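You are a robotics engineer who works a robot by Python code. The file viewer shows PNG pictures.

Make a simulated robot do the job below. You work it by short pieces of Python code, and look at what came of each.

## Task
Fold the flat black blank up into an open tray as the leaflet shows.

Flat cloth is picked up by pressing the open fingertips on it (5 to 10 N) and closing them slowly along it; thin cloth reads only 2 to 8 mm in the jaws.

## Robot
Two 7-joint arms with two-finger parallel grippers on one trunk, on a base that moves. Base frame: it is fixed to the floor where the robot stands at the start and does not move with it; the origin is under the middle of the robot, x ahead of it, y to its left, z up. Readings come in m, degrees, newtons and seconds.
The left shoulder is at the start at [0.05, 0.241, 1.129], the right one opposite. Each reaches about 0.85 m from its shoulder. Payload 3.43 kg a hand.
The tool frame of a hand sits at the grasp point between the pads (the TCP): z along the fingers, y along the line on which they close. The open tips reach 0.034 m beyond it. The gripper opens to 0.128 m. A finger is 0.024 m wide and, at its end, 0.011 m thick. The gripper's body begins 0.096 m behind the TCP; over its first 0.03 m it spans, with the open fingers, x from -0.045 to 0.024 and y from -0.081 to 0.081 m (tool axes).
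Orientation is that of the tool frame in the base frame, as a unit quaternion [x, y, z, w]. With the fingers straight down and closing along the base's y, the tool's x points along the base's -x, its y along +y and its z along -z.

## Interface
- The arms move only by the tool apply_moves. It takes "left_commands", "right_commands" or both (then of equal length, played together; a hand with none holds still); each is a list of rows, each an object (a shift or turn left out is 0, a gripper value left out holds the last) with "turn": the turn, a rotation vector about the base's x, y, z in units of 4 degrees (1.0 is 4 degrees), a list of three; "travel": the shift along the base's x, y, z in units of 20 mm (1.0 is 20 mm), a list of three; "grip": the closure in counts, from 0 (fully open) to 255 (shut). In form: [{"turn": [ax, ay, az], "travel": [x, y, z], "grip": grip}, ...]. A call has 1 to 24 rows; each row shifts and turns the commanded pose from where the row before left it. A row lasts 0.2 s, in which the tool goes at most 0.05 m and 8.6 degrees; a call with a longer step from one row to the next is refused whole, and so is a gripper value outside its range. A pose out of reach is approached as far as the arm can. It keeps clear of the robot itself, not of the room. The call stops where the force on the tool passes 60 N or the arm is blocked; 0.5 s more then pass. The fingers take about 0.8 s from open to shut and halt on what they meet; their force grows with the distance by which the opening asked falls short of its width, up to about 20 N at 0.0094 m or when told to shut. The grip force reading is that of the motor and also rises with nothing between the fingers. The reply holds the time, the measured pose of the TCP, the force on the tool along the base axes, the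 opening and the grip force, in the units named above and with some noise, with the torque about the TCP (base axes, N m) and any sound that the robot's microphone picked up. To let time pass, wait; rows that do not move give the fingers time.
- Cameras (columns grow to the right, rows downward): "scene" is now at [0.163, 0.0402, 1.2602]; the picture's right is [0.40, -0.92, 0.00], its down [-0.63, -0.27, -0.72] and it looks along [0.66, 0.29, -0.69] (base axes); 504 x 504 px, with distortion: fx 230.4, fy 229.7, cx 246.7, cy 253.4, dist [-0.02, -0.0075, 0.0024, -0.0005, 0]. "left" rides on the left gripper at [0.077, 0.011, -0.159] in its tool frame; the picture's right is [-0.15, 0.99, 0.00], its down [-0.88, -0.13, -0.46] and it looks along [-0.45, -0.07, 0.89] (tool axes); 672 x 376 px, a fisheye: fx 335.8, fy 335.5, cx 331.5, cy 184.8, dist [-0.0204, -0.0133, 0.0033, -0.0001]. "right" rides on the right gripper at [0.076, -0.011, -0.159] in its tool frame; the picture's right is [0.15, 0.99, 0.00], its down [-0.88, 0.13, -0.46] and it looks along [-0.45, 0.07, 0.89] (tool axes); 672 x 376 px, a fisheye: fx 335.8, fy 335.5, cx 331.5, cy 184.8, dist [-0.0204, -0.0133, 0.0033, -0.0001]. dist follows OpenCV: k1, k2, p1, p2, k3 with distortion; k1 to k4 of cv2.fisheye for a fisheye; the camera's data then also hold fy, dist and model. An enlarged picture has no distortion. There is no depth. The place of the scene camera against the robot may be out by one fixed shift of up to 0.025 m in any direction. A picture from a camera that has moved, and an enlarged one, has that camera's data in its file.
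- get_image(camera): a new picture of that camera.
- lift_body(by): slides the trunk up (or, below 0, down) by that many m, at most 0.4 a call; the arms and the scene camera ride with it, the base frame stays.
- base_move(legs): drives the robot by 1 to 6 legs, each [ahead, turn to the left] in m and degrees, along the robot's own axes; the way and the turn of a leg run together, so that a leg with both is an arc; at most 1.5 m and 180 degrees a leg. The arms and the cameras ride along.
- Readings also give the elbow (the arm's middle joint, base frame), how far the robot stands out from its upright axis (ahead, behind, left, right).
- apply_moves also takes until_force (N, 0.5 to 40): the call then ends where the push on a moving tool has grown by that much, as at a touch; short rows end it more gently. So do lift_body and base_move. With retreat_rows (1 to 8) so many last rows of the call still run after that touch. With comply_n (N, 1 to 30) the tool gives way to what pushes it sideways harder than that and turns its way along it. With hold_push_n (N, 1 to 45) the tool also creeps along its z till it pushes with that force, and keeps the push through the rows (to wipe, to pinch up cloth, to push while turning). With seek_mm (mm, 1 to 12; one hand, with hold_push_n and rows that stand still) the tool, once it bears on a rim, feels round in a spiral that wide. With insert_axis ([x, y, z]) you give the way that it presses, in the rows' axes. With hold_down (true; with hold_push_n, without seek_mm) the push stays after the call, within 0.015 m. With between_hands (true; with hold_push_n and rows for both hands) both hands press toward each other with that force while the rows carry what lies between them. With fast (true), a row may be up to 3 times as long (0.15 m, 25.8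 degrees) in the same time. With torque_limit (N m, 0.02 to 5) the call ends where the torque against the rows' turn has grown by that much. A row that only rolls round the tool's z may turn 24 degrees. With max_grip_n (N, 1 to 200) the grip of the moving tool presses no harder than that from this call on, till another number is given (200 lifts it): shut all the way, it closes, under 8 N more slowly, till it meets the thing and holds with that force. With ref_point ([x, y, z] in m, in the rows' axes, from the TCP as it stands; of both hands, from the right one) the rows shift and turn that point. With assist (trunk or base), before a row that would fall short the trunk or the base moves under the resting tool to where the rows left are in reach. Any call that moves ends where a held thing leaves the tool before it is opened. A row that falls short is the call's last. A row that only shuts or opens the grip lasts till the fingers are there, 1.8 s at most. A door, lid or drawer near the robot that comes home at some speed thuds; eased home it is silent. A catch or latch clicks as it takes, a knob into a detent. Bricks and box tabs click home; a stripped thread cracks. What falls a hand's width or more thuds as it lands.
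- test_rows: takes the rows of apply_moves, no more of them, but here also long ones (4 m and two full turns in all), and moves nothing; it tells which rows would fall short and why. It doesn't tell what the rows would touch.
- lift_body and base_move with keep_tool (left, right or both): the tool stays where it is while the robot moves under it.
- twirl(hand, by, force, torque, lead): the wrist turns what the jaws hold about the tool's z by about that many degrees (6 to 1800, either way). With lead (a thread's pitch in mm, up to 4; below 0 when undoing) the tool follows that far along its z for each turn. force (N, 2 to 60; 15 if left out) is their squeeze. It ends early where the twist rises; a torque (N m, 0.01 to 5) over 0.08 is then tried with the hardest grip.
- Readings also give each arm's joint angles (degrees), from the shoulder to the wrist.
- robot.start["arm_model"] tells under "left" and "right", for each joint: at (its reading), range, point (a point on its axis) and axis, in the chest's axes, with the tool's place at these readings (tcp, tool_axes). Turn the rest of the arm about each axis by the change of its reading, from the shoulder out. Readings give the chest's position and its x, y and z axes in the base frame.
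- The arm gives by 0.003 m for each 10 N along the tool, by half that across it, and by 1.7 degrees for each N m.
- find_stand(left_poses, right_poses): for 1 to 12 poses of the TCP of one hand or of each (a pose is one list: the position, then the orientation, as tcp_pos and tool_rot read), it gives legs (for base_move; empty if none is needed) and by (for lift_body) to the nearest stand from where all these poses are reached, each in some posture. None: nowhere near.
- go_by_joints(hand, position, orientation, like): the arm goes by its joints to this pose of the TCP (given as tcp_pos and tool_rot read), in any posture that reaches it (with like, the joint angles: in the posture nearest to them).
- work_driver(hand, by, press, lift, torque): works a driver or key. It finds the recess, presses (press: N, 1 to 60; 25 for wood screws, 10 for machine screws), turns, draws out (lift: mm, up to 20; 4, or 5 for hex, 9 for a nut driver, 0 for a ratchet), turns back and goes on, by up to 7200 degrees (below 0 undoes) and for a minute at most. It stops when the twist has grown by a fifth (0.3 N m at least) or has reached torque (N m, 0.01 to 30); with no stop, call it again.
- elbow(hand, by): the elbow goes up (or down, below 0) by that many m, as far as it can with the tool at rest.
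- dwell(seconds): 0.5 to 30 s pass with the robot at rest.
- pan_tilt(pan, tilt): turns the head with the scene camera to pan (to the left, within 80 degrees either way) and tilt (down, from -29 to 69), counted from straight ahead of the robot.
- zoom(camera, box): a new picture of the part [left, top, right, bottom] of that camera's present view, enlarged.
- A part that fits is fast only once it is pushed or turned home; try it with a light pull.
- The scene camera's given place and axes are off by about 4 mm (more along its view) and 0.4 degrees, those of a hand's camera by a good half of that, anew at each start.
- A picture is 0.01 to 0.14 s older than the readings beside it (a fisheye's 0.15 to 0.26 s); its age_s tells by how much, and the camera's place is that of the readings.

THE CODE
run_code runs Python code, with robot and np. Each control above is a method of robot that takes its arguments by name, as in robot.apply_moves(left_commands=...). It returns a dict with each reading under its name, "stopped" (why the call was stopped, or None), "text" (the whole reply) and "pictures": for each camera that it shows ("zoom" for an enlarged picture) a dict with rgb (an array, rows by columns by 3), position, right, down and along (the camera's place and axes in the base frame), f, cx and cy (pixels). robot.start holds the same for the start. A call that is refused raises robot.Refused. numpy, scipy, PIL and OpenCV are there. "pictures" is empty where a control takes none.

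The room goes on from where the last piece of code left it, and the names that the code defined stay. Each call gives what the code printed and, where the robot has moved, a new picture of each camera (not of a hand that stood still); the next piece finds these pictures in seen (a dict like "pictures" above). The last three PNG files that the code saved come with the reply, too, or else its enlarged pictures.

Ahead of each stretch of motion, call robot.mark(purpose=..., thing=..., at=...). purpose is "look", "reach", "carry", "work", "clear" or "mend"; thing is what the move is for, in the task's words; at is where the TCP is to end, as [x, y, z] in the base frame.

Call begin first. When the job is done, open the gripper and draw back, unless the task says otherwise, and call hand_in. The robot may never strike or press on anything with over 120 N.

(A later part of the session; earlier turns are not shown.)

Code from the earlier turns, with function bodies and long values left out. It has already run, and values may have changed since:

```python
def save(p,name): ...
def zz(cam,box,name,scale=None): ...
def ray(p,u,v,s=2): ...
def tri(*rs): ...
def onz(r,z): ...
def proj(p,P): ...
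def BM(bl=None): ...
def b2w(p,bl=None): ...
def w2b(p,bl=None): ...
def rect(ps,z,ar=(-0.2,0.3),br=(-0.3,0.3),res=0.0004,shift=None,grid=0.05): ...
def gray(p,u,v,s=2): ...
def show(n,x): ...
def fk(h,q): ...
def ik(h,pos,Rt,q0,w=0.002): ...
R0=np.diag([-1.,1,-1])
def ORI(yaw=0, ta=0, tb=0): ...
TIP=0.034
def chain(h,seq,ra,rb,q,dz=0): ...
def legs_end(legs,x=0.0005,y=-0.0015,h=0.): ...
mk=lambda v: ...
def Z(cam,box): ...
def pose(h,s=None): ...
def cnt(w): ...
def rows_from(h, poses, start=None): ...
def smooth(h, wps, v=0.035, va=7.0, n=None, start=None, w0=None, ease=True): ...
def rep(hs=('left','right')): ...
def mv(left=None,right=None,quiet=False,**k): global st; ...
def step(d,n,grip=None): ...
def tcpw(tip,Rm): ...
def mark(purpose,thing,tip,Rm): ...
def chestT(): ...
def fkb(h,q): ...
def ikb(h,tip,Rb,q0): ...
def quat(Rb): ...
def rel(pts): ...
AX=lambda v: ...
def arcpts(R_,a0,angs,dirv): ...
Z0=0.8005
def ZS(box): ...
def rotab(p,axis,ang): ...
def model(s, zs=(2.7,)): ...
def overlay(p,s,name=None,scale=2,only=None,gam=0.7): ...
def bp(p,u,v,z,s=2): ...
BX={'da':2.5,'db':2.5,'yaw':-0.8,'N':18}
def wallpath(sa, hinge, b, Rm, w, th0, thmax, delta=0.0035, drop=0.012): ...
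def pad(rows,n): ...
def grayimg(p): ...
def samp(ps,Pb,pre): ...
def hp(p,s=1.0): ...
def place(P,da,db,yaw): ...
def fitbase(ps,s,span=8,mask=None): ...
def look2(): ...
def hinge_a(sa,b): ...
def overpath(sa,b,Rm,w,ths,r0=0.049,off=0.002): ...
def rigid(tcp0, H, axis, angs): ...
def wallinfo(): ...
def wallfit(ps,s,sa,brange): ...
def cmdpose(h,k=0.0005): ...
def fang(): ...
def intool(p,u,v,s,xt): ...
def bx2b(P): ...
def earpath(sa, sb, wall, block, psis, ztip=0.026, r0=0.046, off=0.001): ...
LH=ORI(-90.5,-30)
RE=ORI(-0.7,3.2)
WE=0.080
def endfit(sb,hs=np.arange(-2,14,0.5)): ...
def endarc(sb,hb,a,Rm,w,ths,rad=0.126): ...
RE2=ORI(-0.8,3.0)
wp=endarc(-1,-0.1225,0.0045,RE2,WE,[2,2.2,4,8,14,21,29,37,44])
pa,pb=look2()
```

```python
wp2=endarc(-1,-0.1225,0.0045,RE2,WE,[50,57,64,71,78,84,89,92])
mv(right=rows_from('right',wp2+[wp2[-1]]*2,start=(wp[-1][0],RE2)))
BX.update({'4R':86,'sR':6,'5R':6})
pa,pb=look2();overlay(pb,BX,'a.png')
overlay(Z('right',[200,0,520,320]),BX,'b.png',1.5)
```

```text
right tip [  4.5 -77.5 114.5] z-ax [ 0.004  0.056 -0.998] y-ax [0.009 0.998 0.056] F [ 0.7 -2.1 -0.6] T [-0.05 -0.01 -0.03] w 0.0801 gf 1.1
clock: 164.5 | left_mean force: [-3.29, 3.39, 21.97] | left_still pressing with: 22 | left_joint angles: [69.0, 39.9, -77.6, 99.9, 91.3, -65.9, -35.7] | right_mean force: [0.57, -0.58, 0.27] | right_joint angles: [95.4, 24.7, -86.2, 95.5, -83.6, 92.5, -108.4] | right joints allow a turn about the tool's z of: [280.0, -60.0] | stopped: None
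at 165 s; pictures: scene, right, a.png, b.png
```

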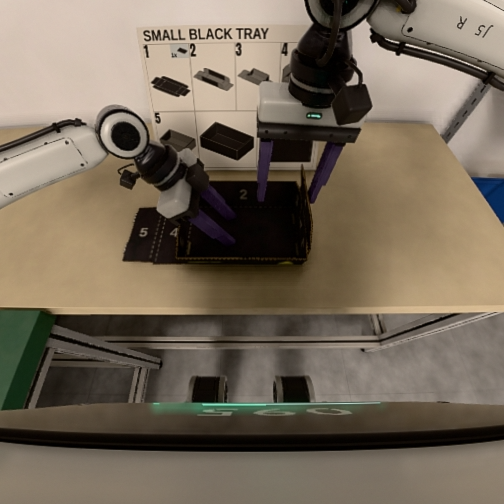

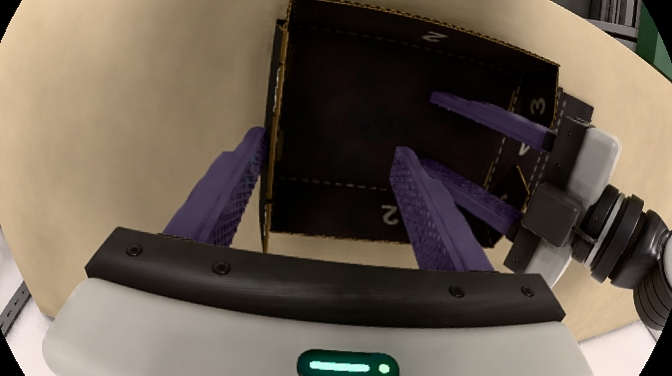

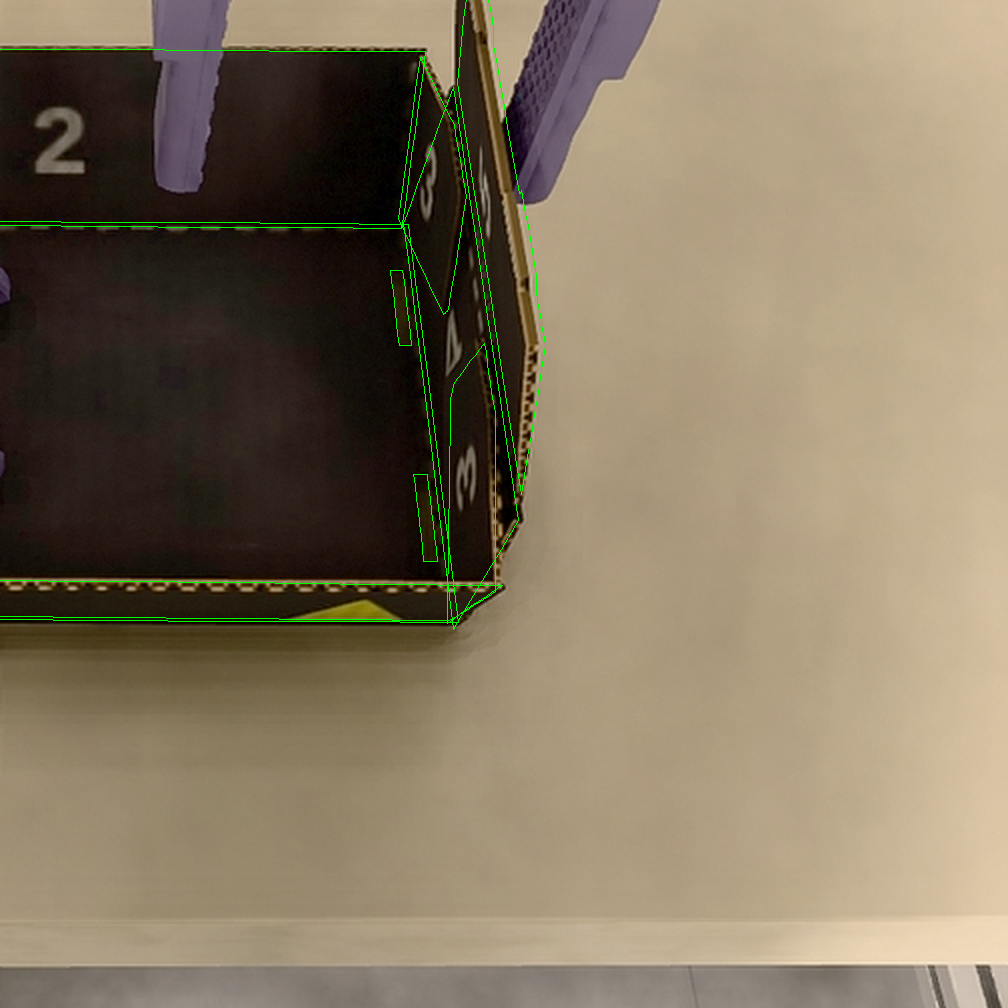

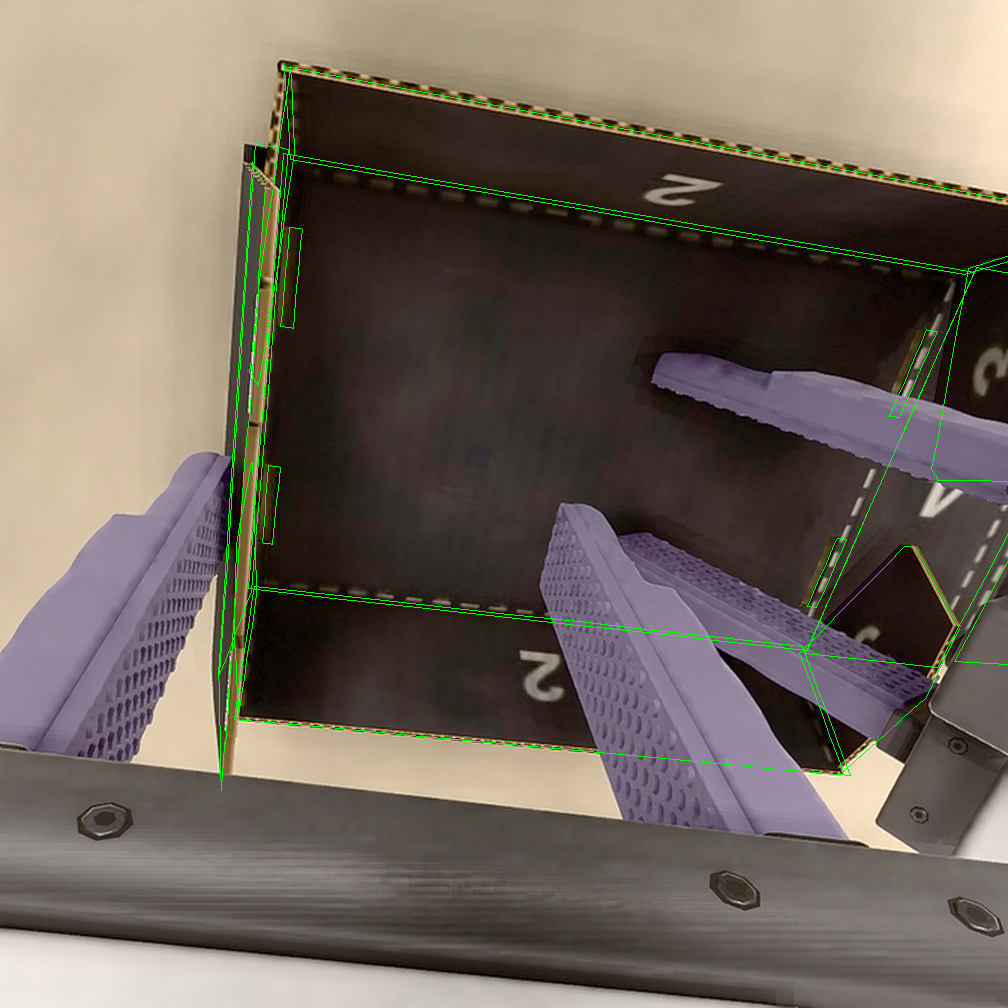

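```python
RH=ORI(-0.7,26);LV=ORI(-90.7)
t,Rm=pose('left');s0L=(t+[0.002,-0.002,-0.014],LH)
wl=[(t+[0,0.004,0.020],LH,0.06),([0.009,0.060,0.075],ORI(-90.7,-18),0.08),([0.011,0.110,0.095],ORI(-90.7,-4),0.105),([0.011,0.1235,0.084],LV,0.108)]
wr=[([0.005,-0.090,0.128],RE2,0.08),([0.005,-0.092,0.145],ORI(-0.7,6),0.06),([0.006,-0.066,0.125],ORI(-0.7,14),0.02),([0.007,-0.036,0.060],ORI(-0.7,24),0.0),([0.007,-0.030,0.015],RH,0.0)]
lr=[{'travel':[0,0,0]} for i in range(4)]+rows_from('left',smooth('left',wl,v=0.025,n=11,start=s0L),start=s0L)
rr=rows_from('right',smooth('right',wr,v=0.02,n=15))
print(robot.test_rows(left_commands=lr,right_commands=rr)['text'])
mark('reach','bottom panel, to hold it; left ears (3)',[0.007,-0.030,0.007],RH)
mv(left=lr,right=rr)
mark('work','hold down the bottom panel',[0.007,-0.030,0.007],RH)
mv(right=step([0,0,-0.015],7),until_force=3)
mv(right=step([0,0,0],5),hold_push_n=24,hold_down=True,insert_axis=[0,0,-1])
BX.update({'4R':42,'sR':3,'5R':3})
pa,pb=look2();print(fitbase([pa,pb],BX,6),BX);overlay(pa,BX,'a.png');overlay(pb,BX,'b.png')
overlay(Z('left',[160,0,520,340]),BX,'c.png',1.5)
```

```text
every row is in reach
left tip [  8.2 125.8  86.9] z-ax [-0.001  0.004 -1.   ] y-ax [ 1.    -0.007 -0.001] F [ 0.3  0.5 -0.8] T [0.03 0.   0.02] w 0.1077 gf 0.0
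right tip [  7.7 -32.   13.8] z-ax [-0.006  0.432 -0.902] y-ax [0.012 0.902 0.432] F [ 0.  -0.5  0.6] T [-0.01 -0.02  0.03] w 0.0003 gf 15.6
clock: 169.1 | left_joint angles: [87.9, 35.3, -81.4, 100.8, 89.7, -97.7, -25.0] | right_joint angles: [76.0, 33.4, -83.9, 98.9, -89.9, 67.3, -117.0] | left joints allow a turn about the tool's z of: [140.0, -190.0] | right joints allow a turn about the tool's z of: [290.0, -50.0] | stopped: None
right tip [  6.9 -31.2   6.8] z-ax [-0.006  0.432 -0.902] y-ax [0.01  0.902 0.432] F [-0.4 -0.5  0.9] T [-0.04  0.02 -0.04] w 0.0003 gf 15.4
clock: 170.8 | left_joint angles: [87.9, 35.3, -81.4, 100.8, 89.7, -97.7, -25.0] | right_joint angles: [75.3, 33.3, -84.2, 98.6, -90.5, 66.7, -117.3] | right joints allow a turn about the tool's z of: [290.0, -50.0] | stopped in row 6 (right hand): the force on the tool changed by as much as was asked; the commanded pose now lies on the row's line, as far along as the tool got | stopped: stopped in row 6 (right hand): the force on the tool changed by as much as was asked; the commanded pose now lies on the row's line, as far along as the tool got
right tip [  7.1 -30.9   4.8] z-ax [ 0.     0.441 -0.898] y-ax [0.008 0.898 0.441] F [-4.  -5.8 23.5] T [-0.04  0.14  0.01] w 0.0003 gf 15.0
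clock: 172.0 | left_mean force: [-0.08, 0.04, -0.27] | left_joint angles: [87.8, 35.3, -81.5, 100.8, 89.7, -97.6, -25.0] | right_mean force: [-1.72, -4.73, 16.36] | right_still pressing with: 24 | right_joint angles: [74.7, 33.4, -84.2, 98.4, -90.8, 66.0, -117.9] | right joints allow a turn about the tool's z of: [290.0, -50.0] | stopped: None
0.5565656021850495 {'da': np.float64(6.8), 'db': np.float64(3.4), 'yaw': np.float64(-0.58), 'N': 71, 'F': 67, 'FL': 88, 'NL': 88, 'NR': 87, 'FR': 87, '4R': 42, 'sR': 3, '5R': 3}
at 172 s; pictures: scene, right, left, a.png, b.png, c.png
```

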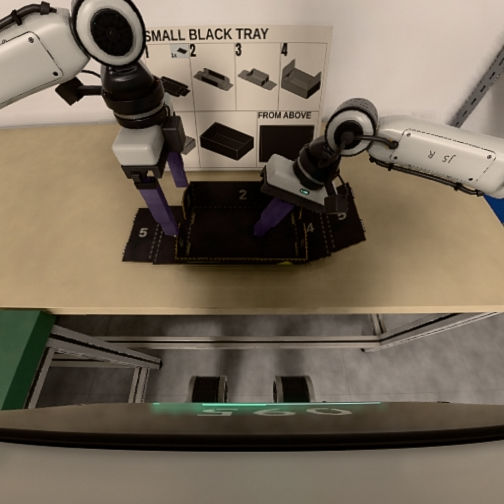

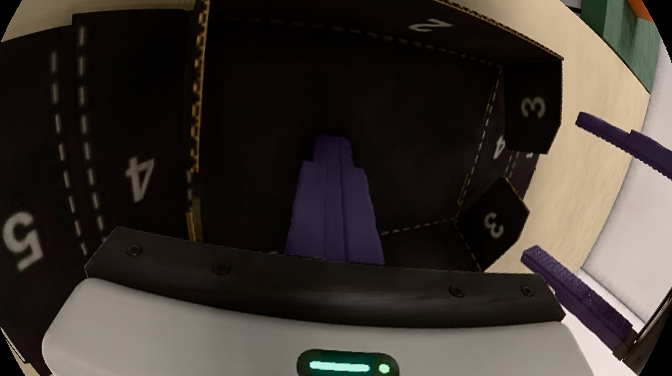

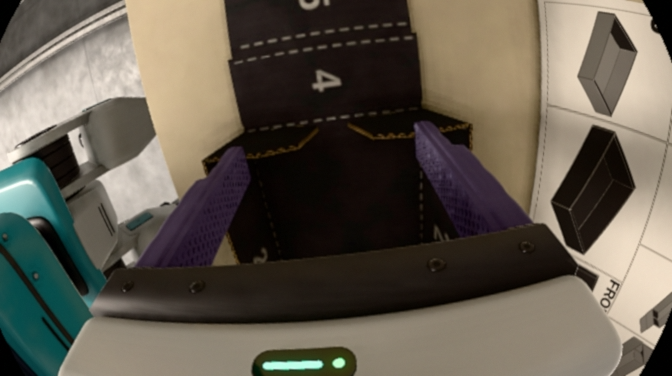

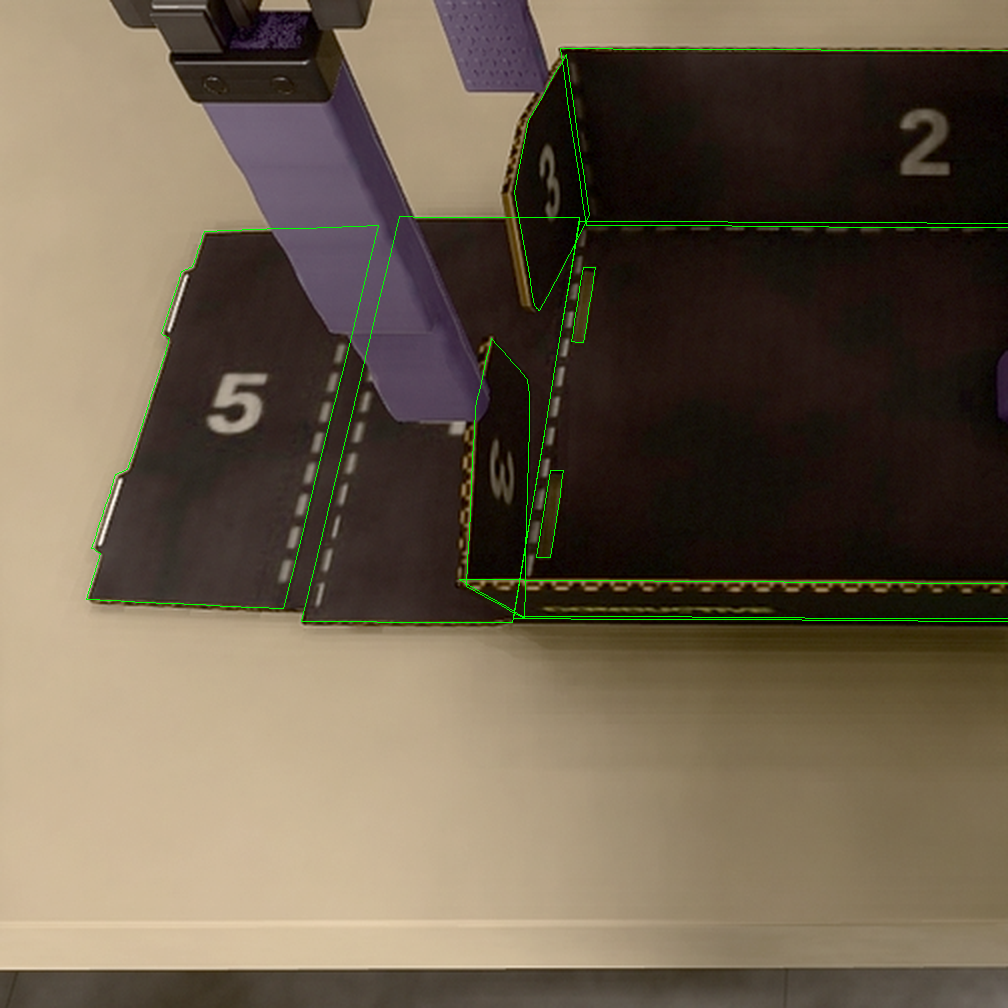

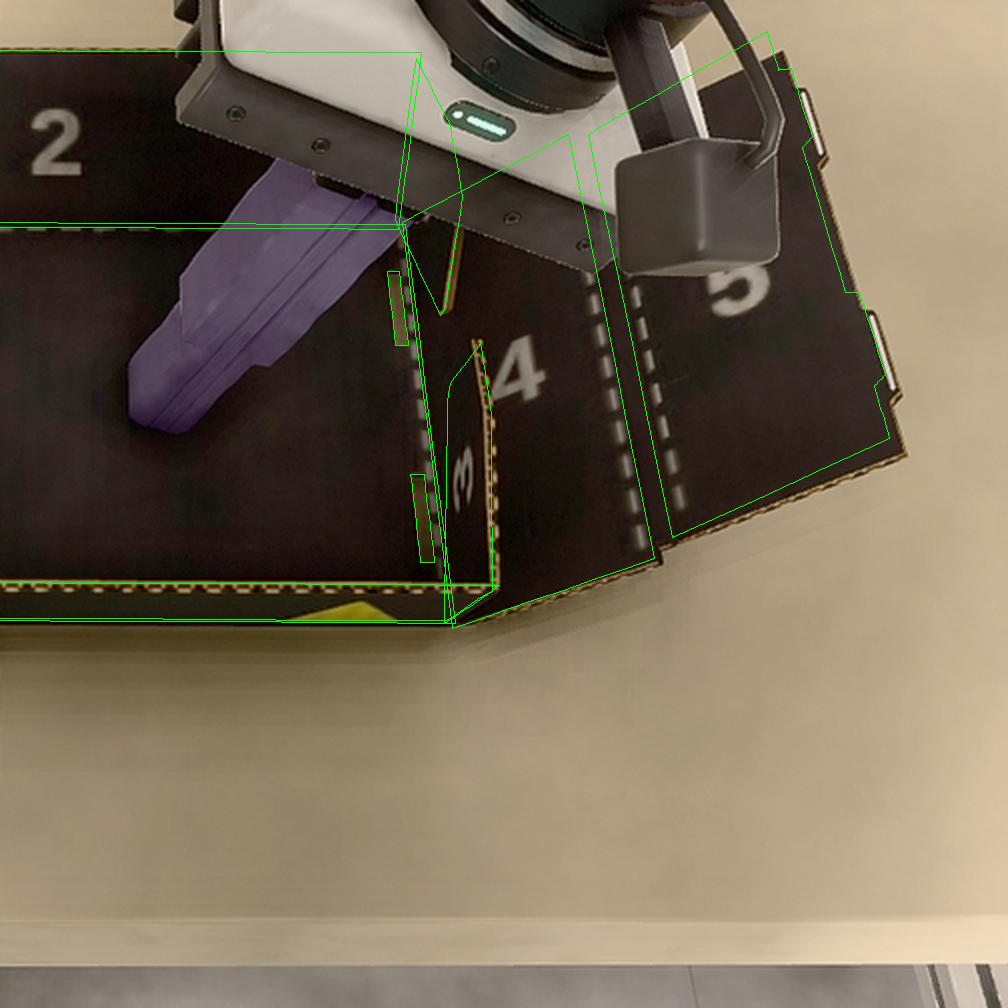

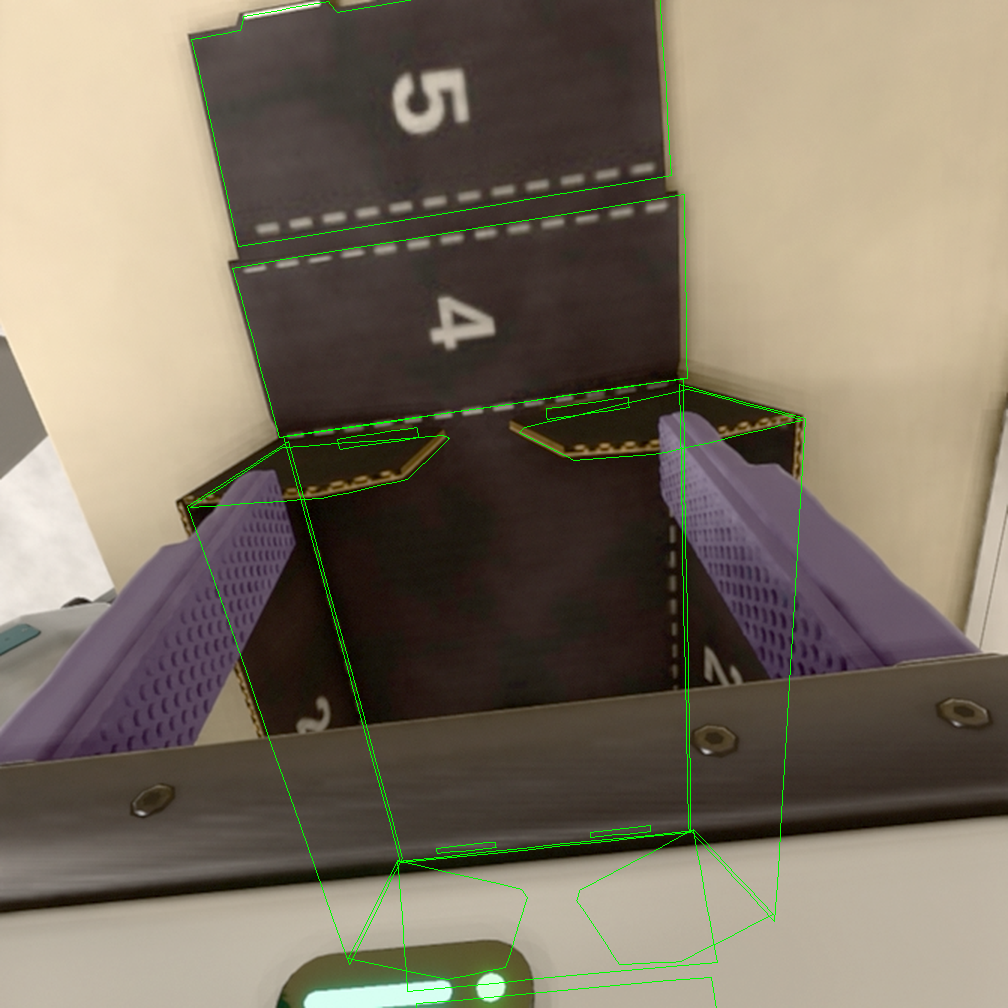

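```python
BX.update({'4R':40,'sR':1,'5R':1})
zs=[0.079,0.073,0.0705,0.068,0.0652,0.0622,0.059,0.0565,0.0555,0.0555]
ws=[0.108,0.104,0.096,0.088,0.080,0.072,0.064,0.060,0.060,0.060]
As=np.linspace(0.0105,0.008,10)
poses=[(np.array([a_,0.1245,z_]),LV,w_) for a_,z_,w_ in zip(As,zs,ws)]
mark('work','left ears (3) and long walls (2)',poses[-1][0],LV)
mv(left=rows_from('left',poses+[poses[-1]]*3))
BX.update(N=90,F=90)
pa,pb=look2();overlay(pa,BX,'a.png')
overlay(Z('left',[160,0,520,340]),BX,'c.png',1.5)
```

```text
left tip [ 10.3 123.4  66.4] z-ax [ 0.01  -0.002 -1.   ] y-ax [ 1.    -0.016  0.01 ] F [ 0.4  1.4 19.8] T [0.05 0.06 0.02] w 0.0629 gf 0.0
clock: 175.7 | left_mean force: [0.0, 1.01, 18.99] | left_joint angles: [85.4, 35.0, -82.2, 100.6, 86.9, -95.5, -25.7] | right_mean force: [-1.96, -4.8, 23.77] | right_still pressing with: 24 | right_joint angles: [74.6, 33.4, -84.2, 98.4, -90.9, 65.8, -118.0] | left joints allow a turn about the tool's z of: [140.0, -200.0] | stopped: None
at 176 s; pictures: scene, left, a.png, c.png
```

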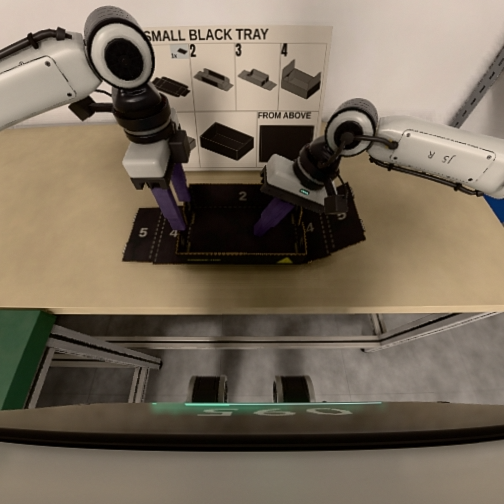

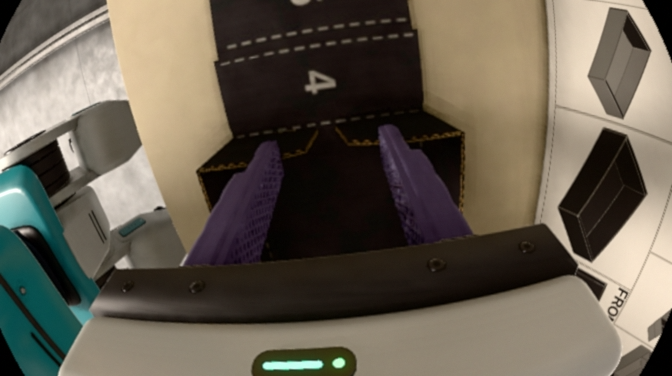

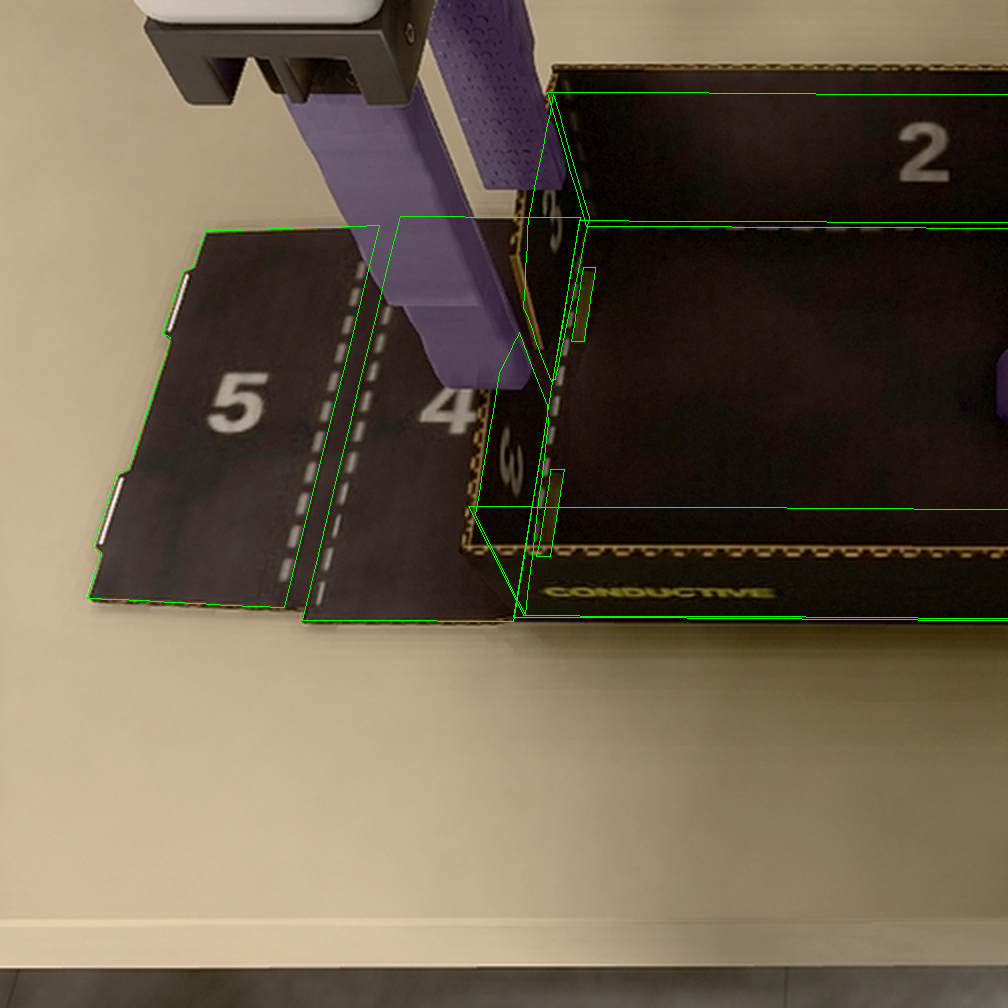

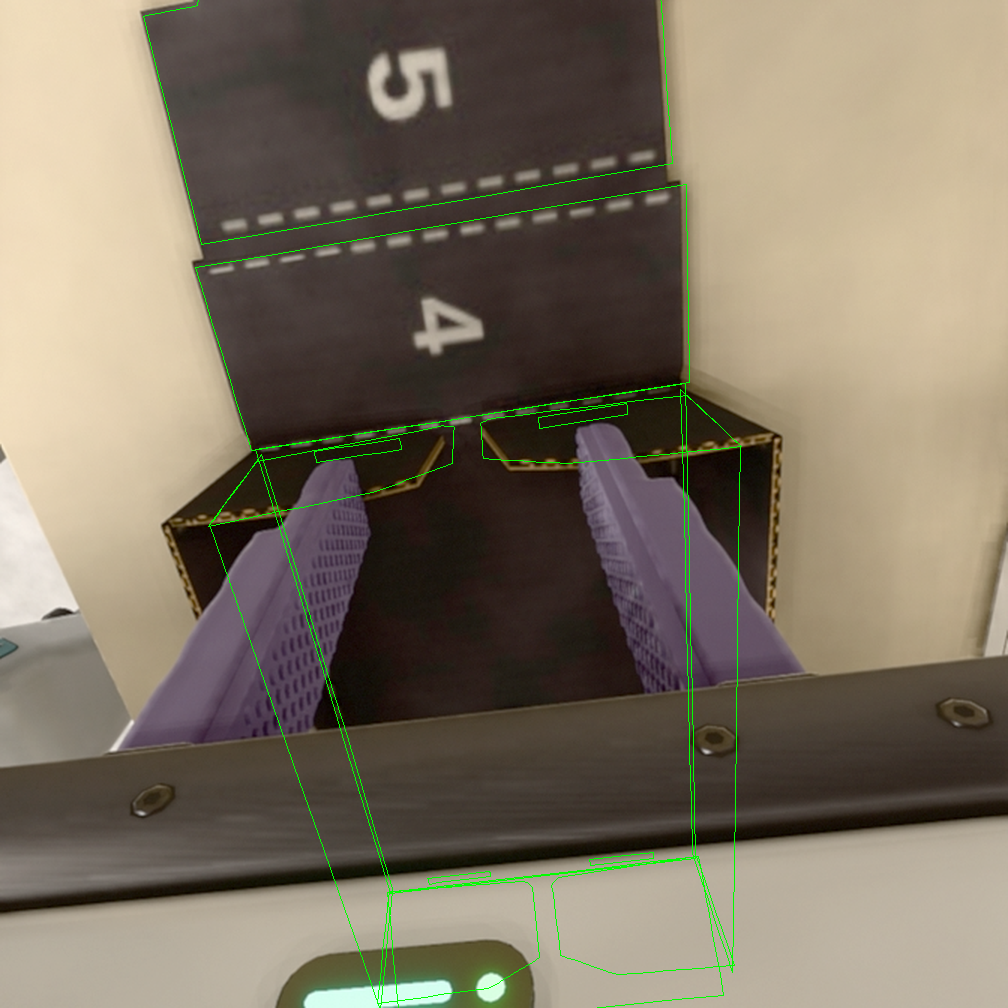

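```python
rows=[{'travel':(BM()@np.array([0,0,dz])/0.02).tolist(),'grip':int(round(cnt(w_)))} for dz,w_ in ((0.002,0.054),(0.001,0.048),(0,0.043),(0,0.039),(0,0.039),(0,0.039),(0,0.039),(0,0.039))]
mv(left=rows)
pa,pb=look2();overlay(pa,BX,'a.png');overlay(pb,BX,'b.png')
overlay(Z('left',[160,0,520,340]),BX,'c.png',1.5)
```

```text
left tip [  8.1 124.1  59.6] z-ax [ 0.001 -0.002 -1.   ] y-ax [ 1.    -0.019  0.001] F [-0.9  0.7  2.6] T [0.03 0.   0.03] w 0.0392 gf 0.1
clock: 177.5 | left_mean force: [-0.09, 0.3, 3.05] | left_joint angles: [84.8, 35.1, -82.5, 100.6, 86.7, -95.2, -25.7] | right_mean force: [-2.34, -5.47, 24.07] | right_still pressing with: 24 | right_joint angles: [74.6, 33.4, -84.1, 98.4, -90.8, 65.9, -118.0] | left joints allow a turn about the tool's z of: [140.0, -200.0] | stopped: None
at 178 s; pictures: scene, left, a.png, b.png, c.png
```

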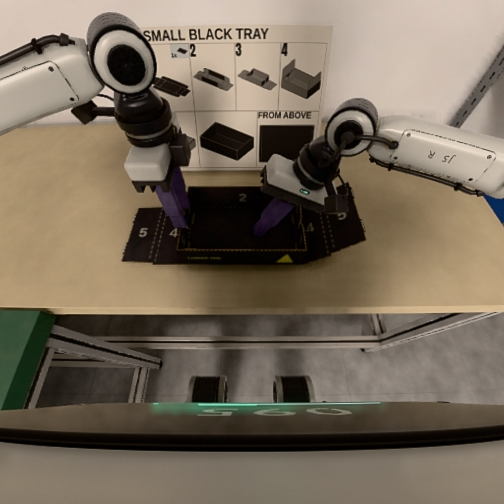

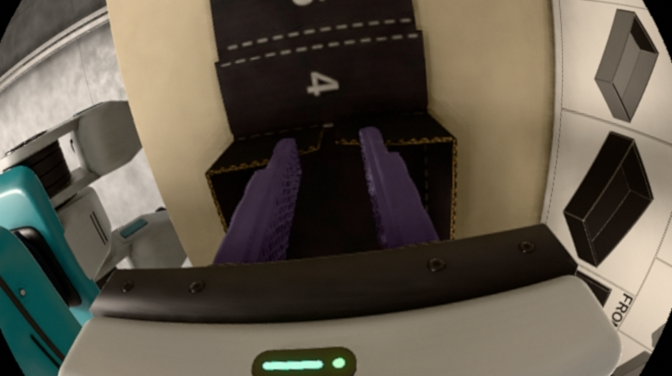

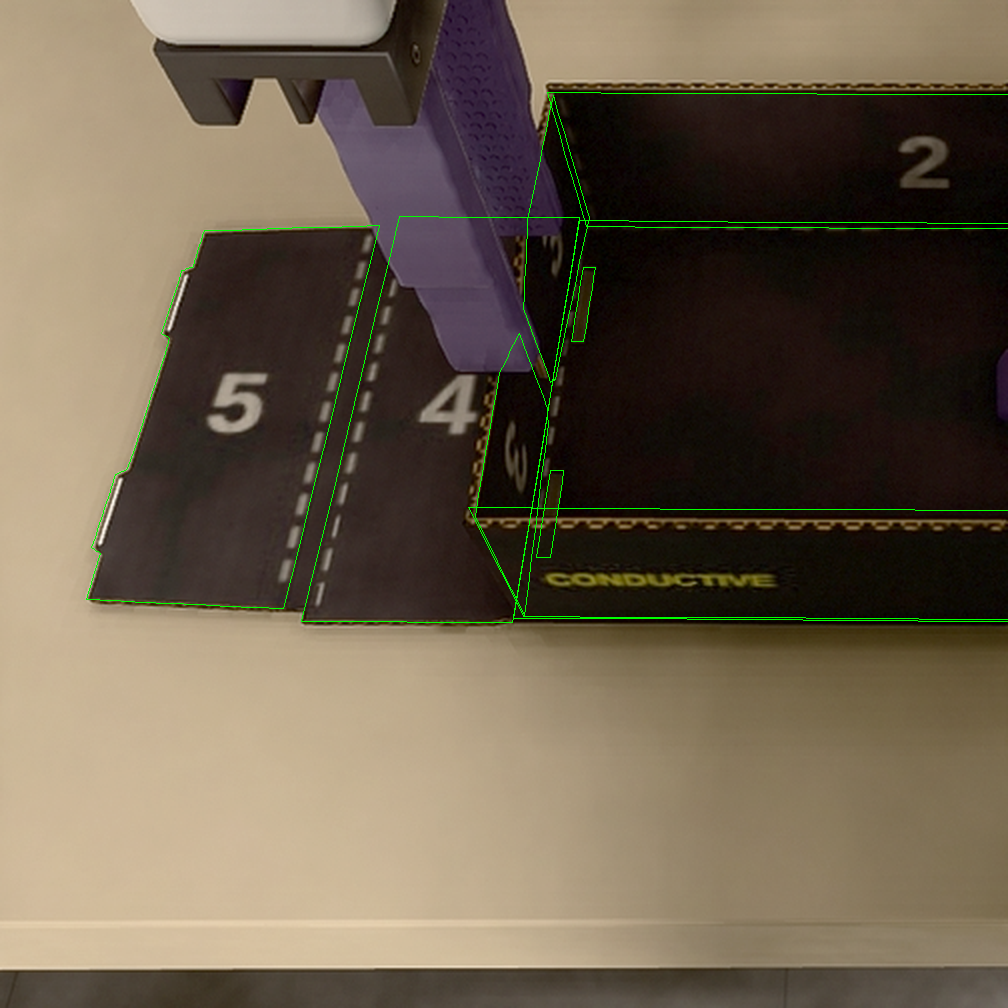

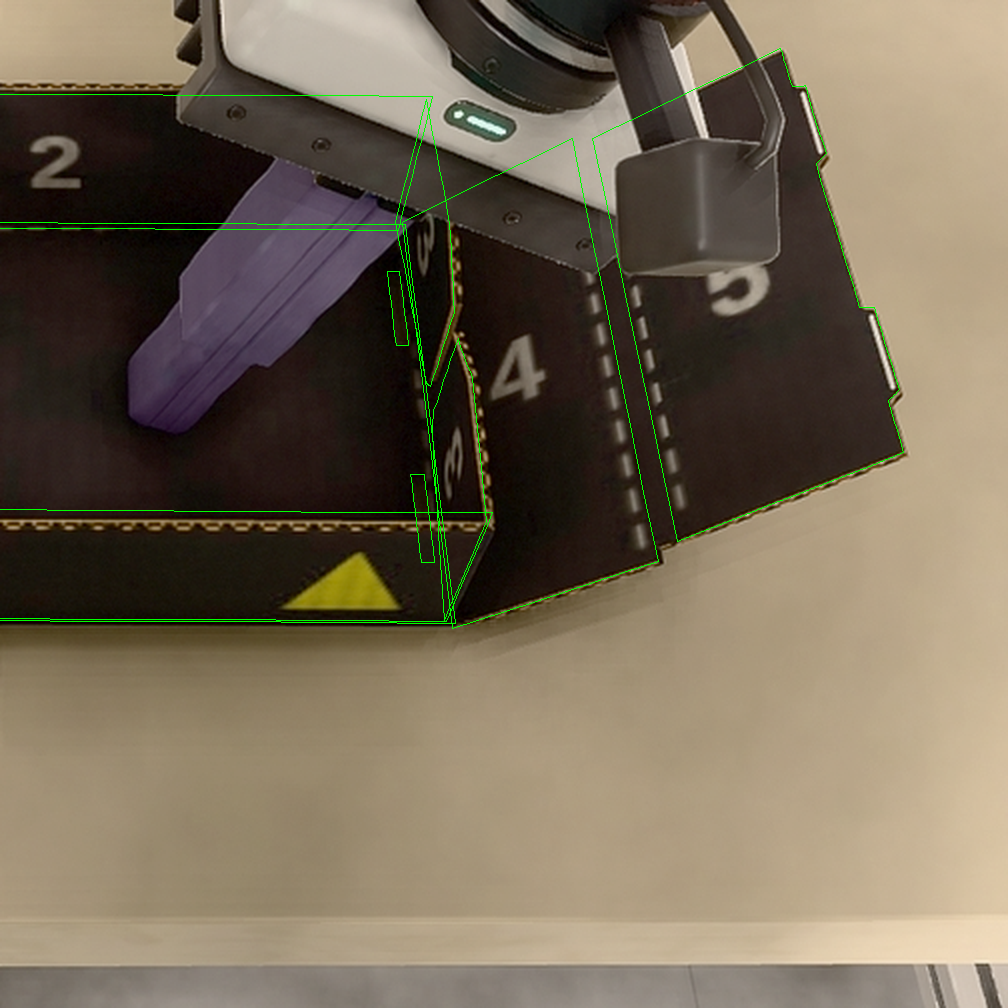

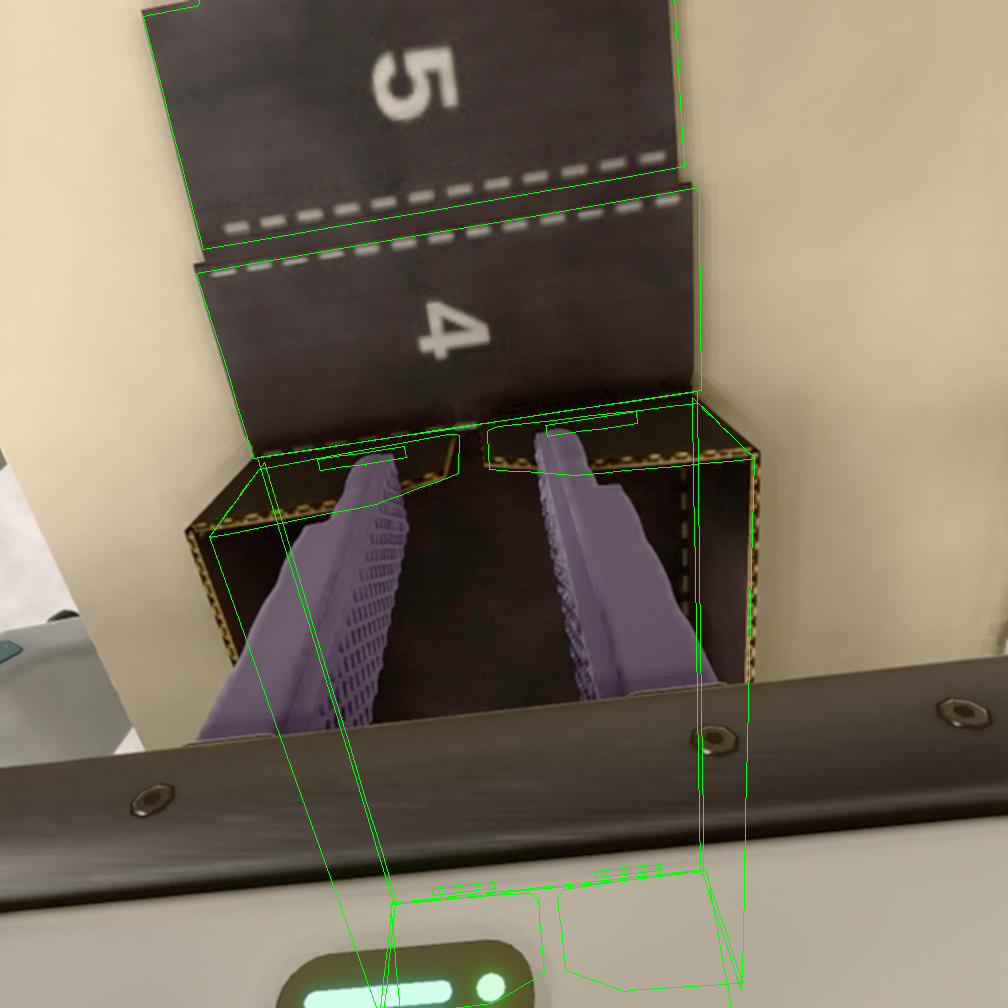

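```python
import inspect
p=ZS([110,130,380,400]);overlay(p,None,'a.png',scale=1.6)
pl=robot.get_image(camera='left')['pictures']['left'];overlay(pl,None,'b.png',scale=1.5)
pr=robot.get_image(camera='right')['pictures']['right'];overlay(pr,None,'c.png',scale=1.5)
print(TIP,R0)
```

```text
0.034 [[-1.  0.  0.]
 [ 0.  1.  0.]
 [ 0.  0. -1.]]
at 178 s; pictures: a.png, b.png, c.png
```

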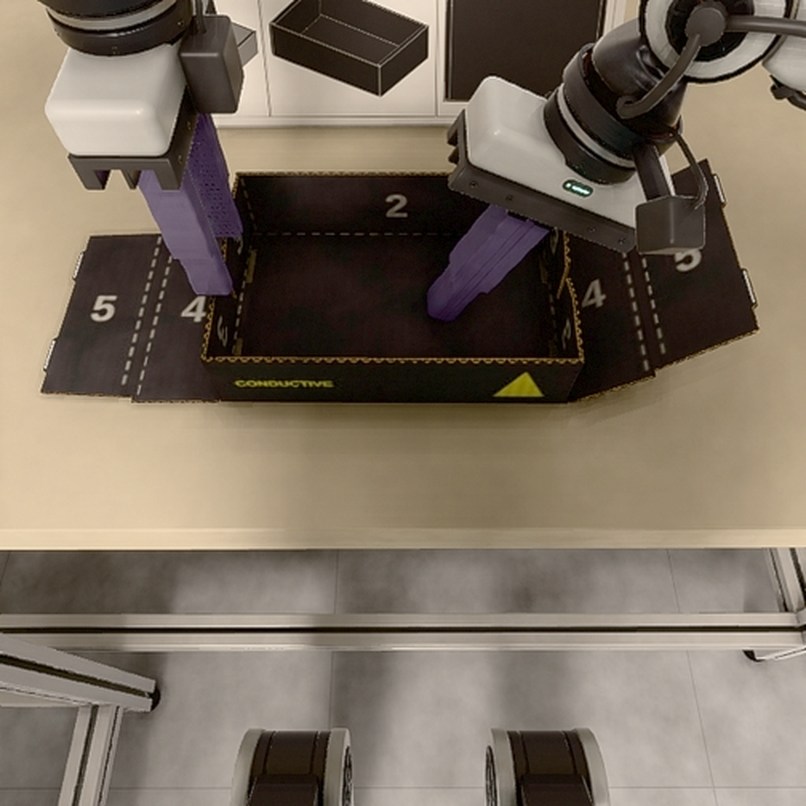

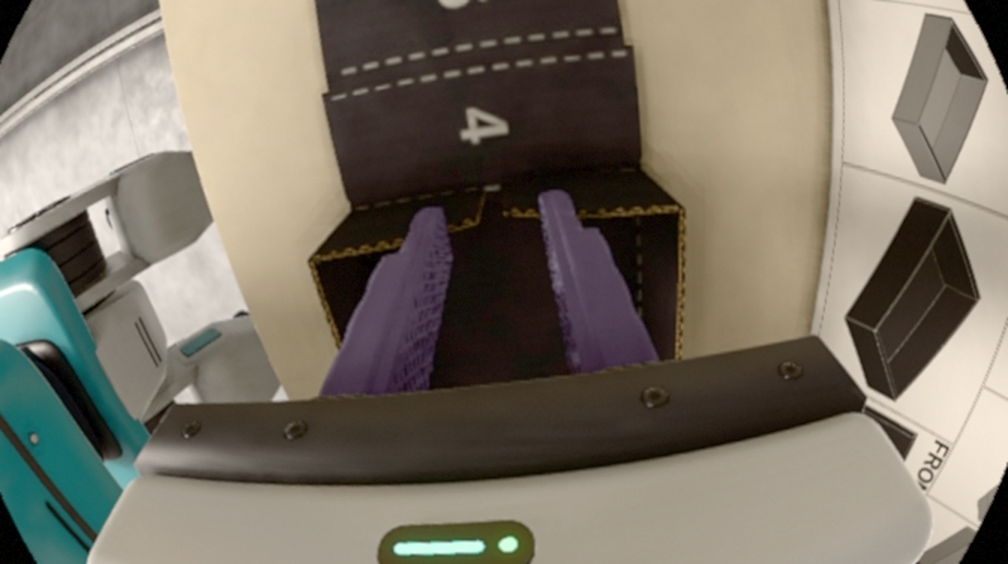

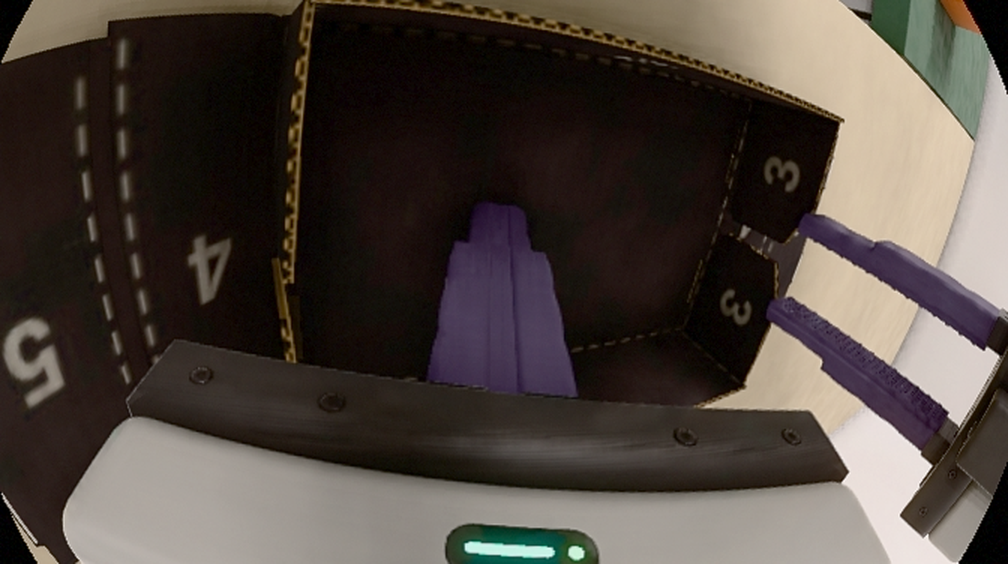

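```python
E=bx2b([0,0.252,0]);print(E)
LE=ORI(-0.6,-3.2);w=0.08
yb=LE[:,1]*np.sign(LE[1,1])
padtip=np.array([E[0],E[1]+0.006,0.010])
goal=padtip-yb*w/2
t0,R0_=pose('left')
wps=[(t0+[0,0.002,0.022],R0_,0.039),(np.array([0.008,0.150,0.100]),ORI(-70,0),0.05),(np.array([0.009,0.205,0.075]),ORI(-22,-2),0.072),(goal+[0,0,0.025],LE,w),(goal,LE,w)]
ps=smooth('left',wps,v=0.03,va=7.5)
rows=rows_from('left',ps);print(len(rows))
print(robot.test_rows(left_commands=rows)['text'])
for t,Rm,ww in ps: print(np.round(t*1000),round(np.degrees(np.arctan2(-Rm[0,1],Rm[1,1]))),round(ww,3))
```

```text
[0.0094 0.2554 0.    ]
18
every row is in reach
[  8. 125.  78.] -91 0.039
[  8. 128.  86.] -90 0.039
[  8. 133.  93.] -86 0.042
[  8. 141.  98.] -79 0.045
[  8. 148. 100.] -71 0.049
[  8. 156. 100.] -65 0.052
[  8. 163.  98.] -59 0.056
[  8. 171.  96.] -52 0.059
[  9. 180.  92.] -45 0.062
[  9. 187.  88.] -39 0.065
[  9. 195.  83.] -32 0.068
[  9. 201.  78.] -26 0.07
[  9. 207.  73.] -19 0.073
[  9. 213.  65.] -12 0.076
[  9. 218.  55.] -5 0.078
[  9. 221.  43.] -1 0.08
[  9. 221.  30.] -1 0.08
[  9. 221.  12.] -1 0.08
at 178 s; pictures: scene
```

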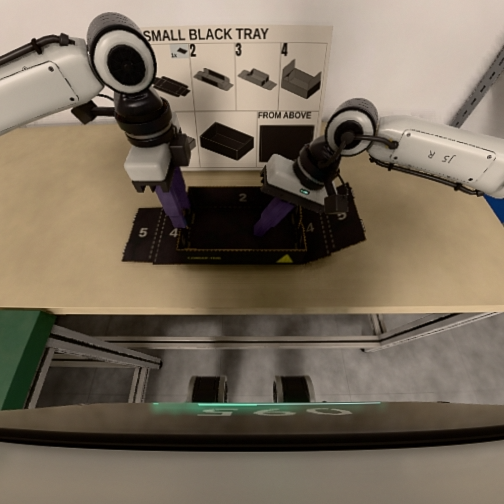

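```python
mark('reach','left end flap of the blank',goal,LE)
mv(left=rows)
pl=robot.get_image(camera='left')['pictures']['left']
overlay(pl,BX,'a.png',scale=1.5,only=['5L','4L'])
p=ZS([110,150,380,330]);overlay(p,None,'b.png',scale=1.6)
uv=proj(pl,b2w(np.array([padtip])+[0,0,Z0]));print(uv)
u,v=uv[0]
pz=Z('left',[int(u-60),int(v-60),int(u+60),int(v+60)]);overlay(pz,BX,'c.png',scale=1.2,only=['5L'])
```

```text
left tip [  9.9 222.9  11.2] z-ax [ 0.003 -0.055 -0.999] y-ax [ 0.003  0.999 -0.054] F [0.3 0.1 0.2] T [0.   0.02 0.  ] w 0.0797 gf 0.1
clock: 182.6 | left_joint angles: [78.6, 51.9, -82.9, 102.9, 84.8, -87.3, 50.6] | right_still pressing with: 24 | right_joint angles: [74.8, 33.5, -84.0, 98.5, -90.6, 66.0, -117.9] | left joints allow a turn about the tool's z of: [220.0, -120.0] | stopped: None
[[392.6468 145.2669]]
at 183 s; pictures: scene, left, a.png, b.png, c.png
```

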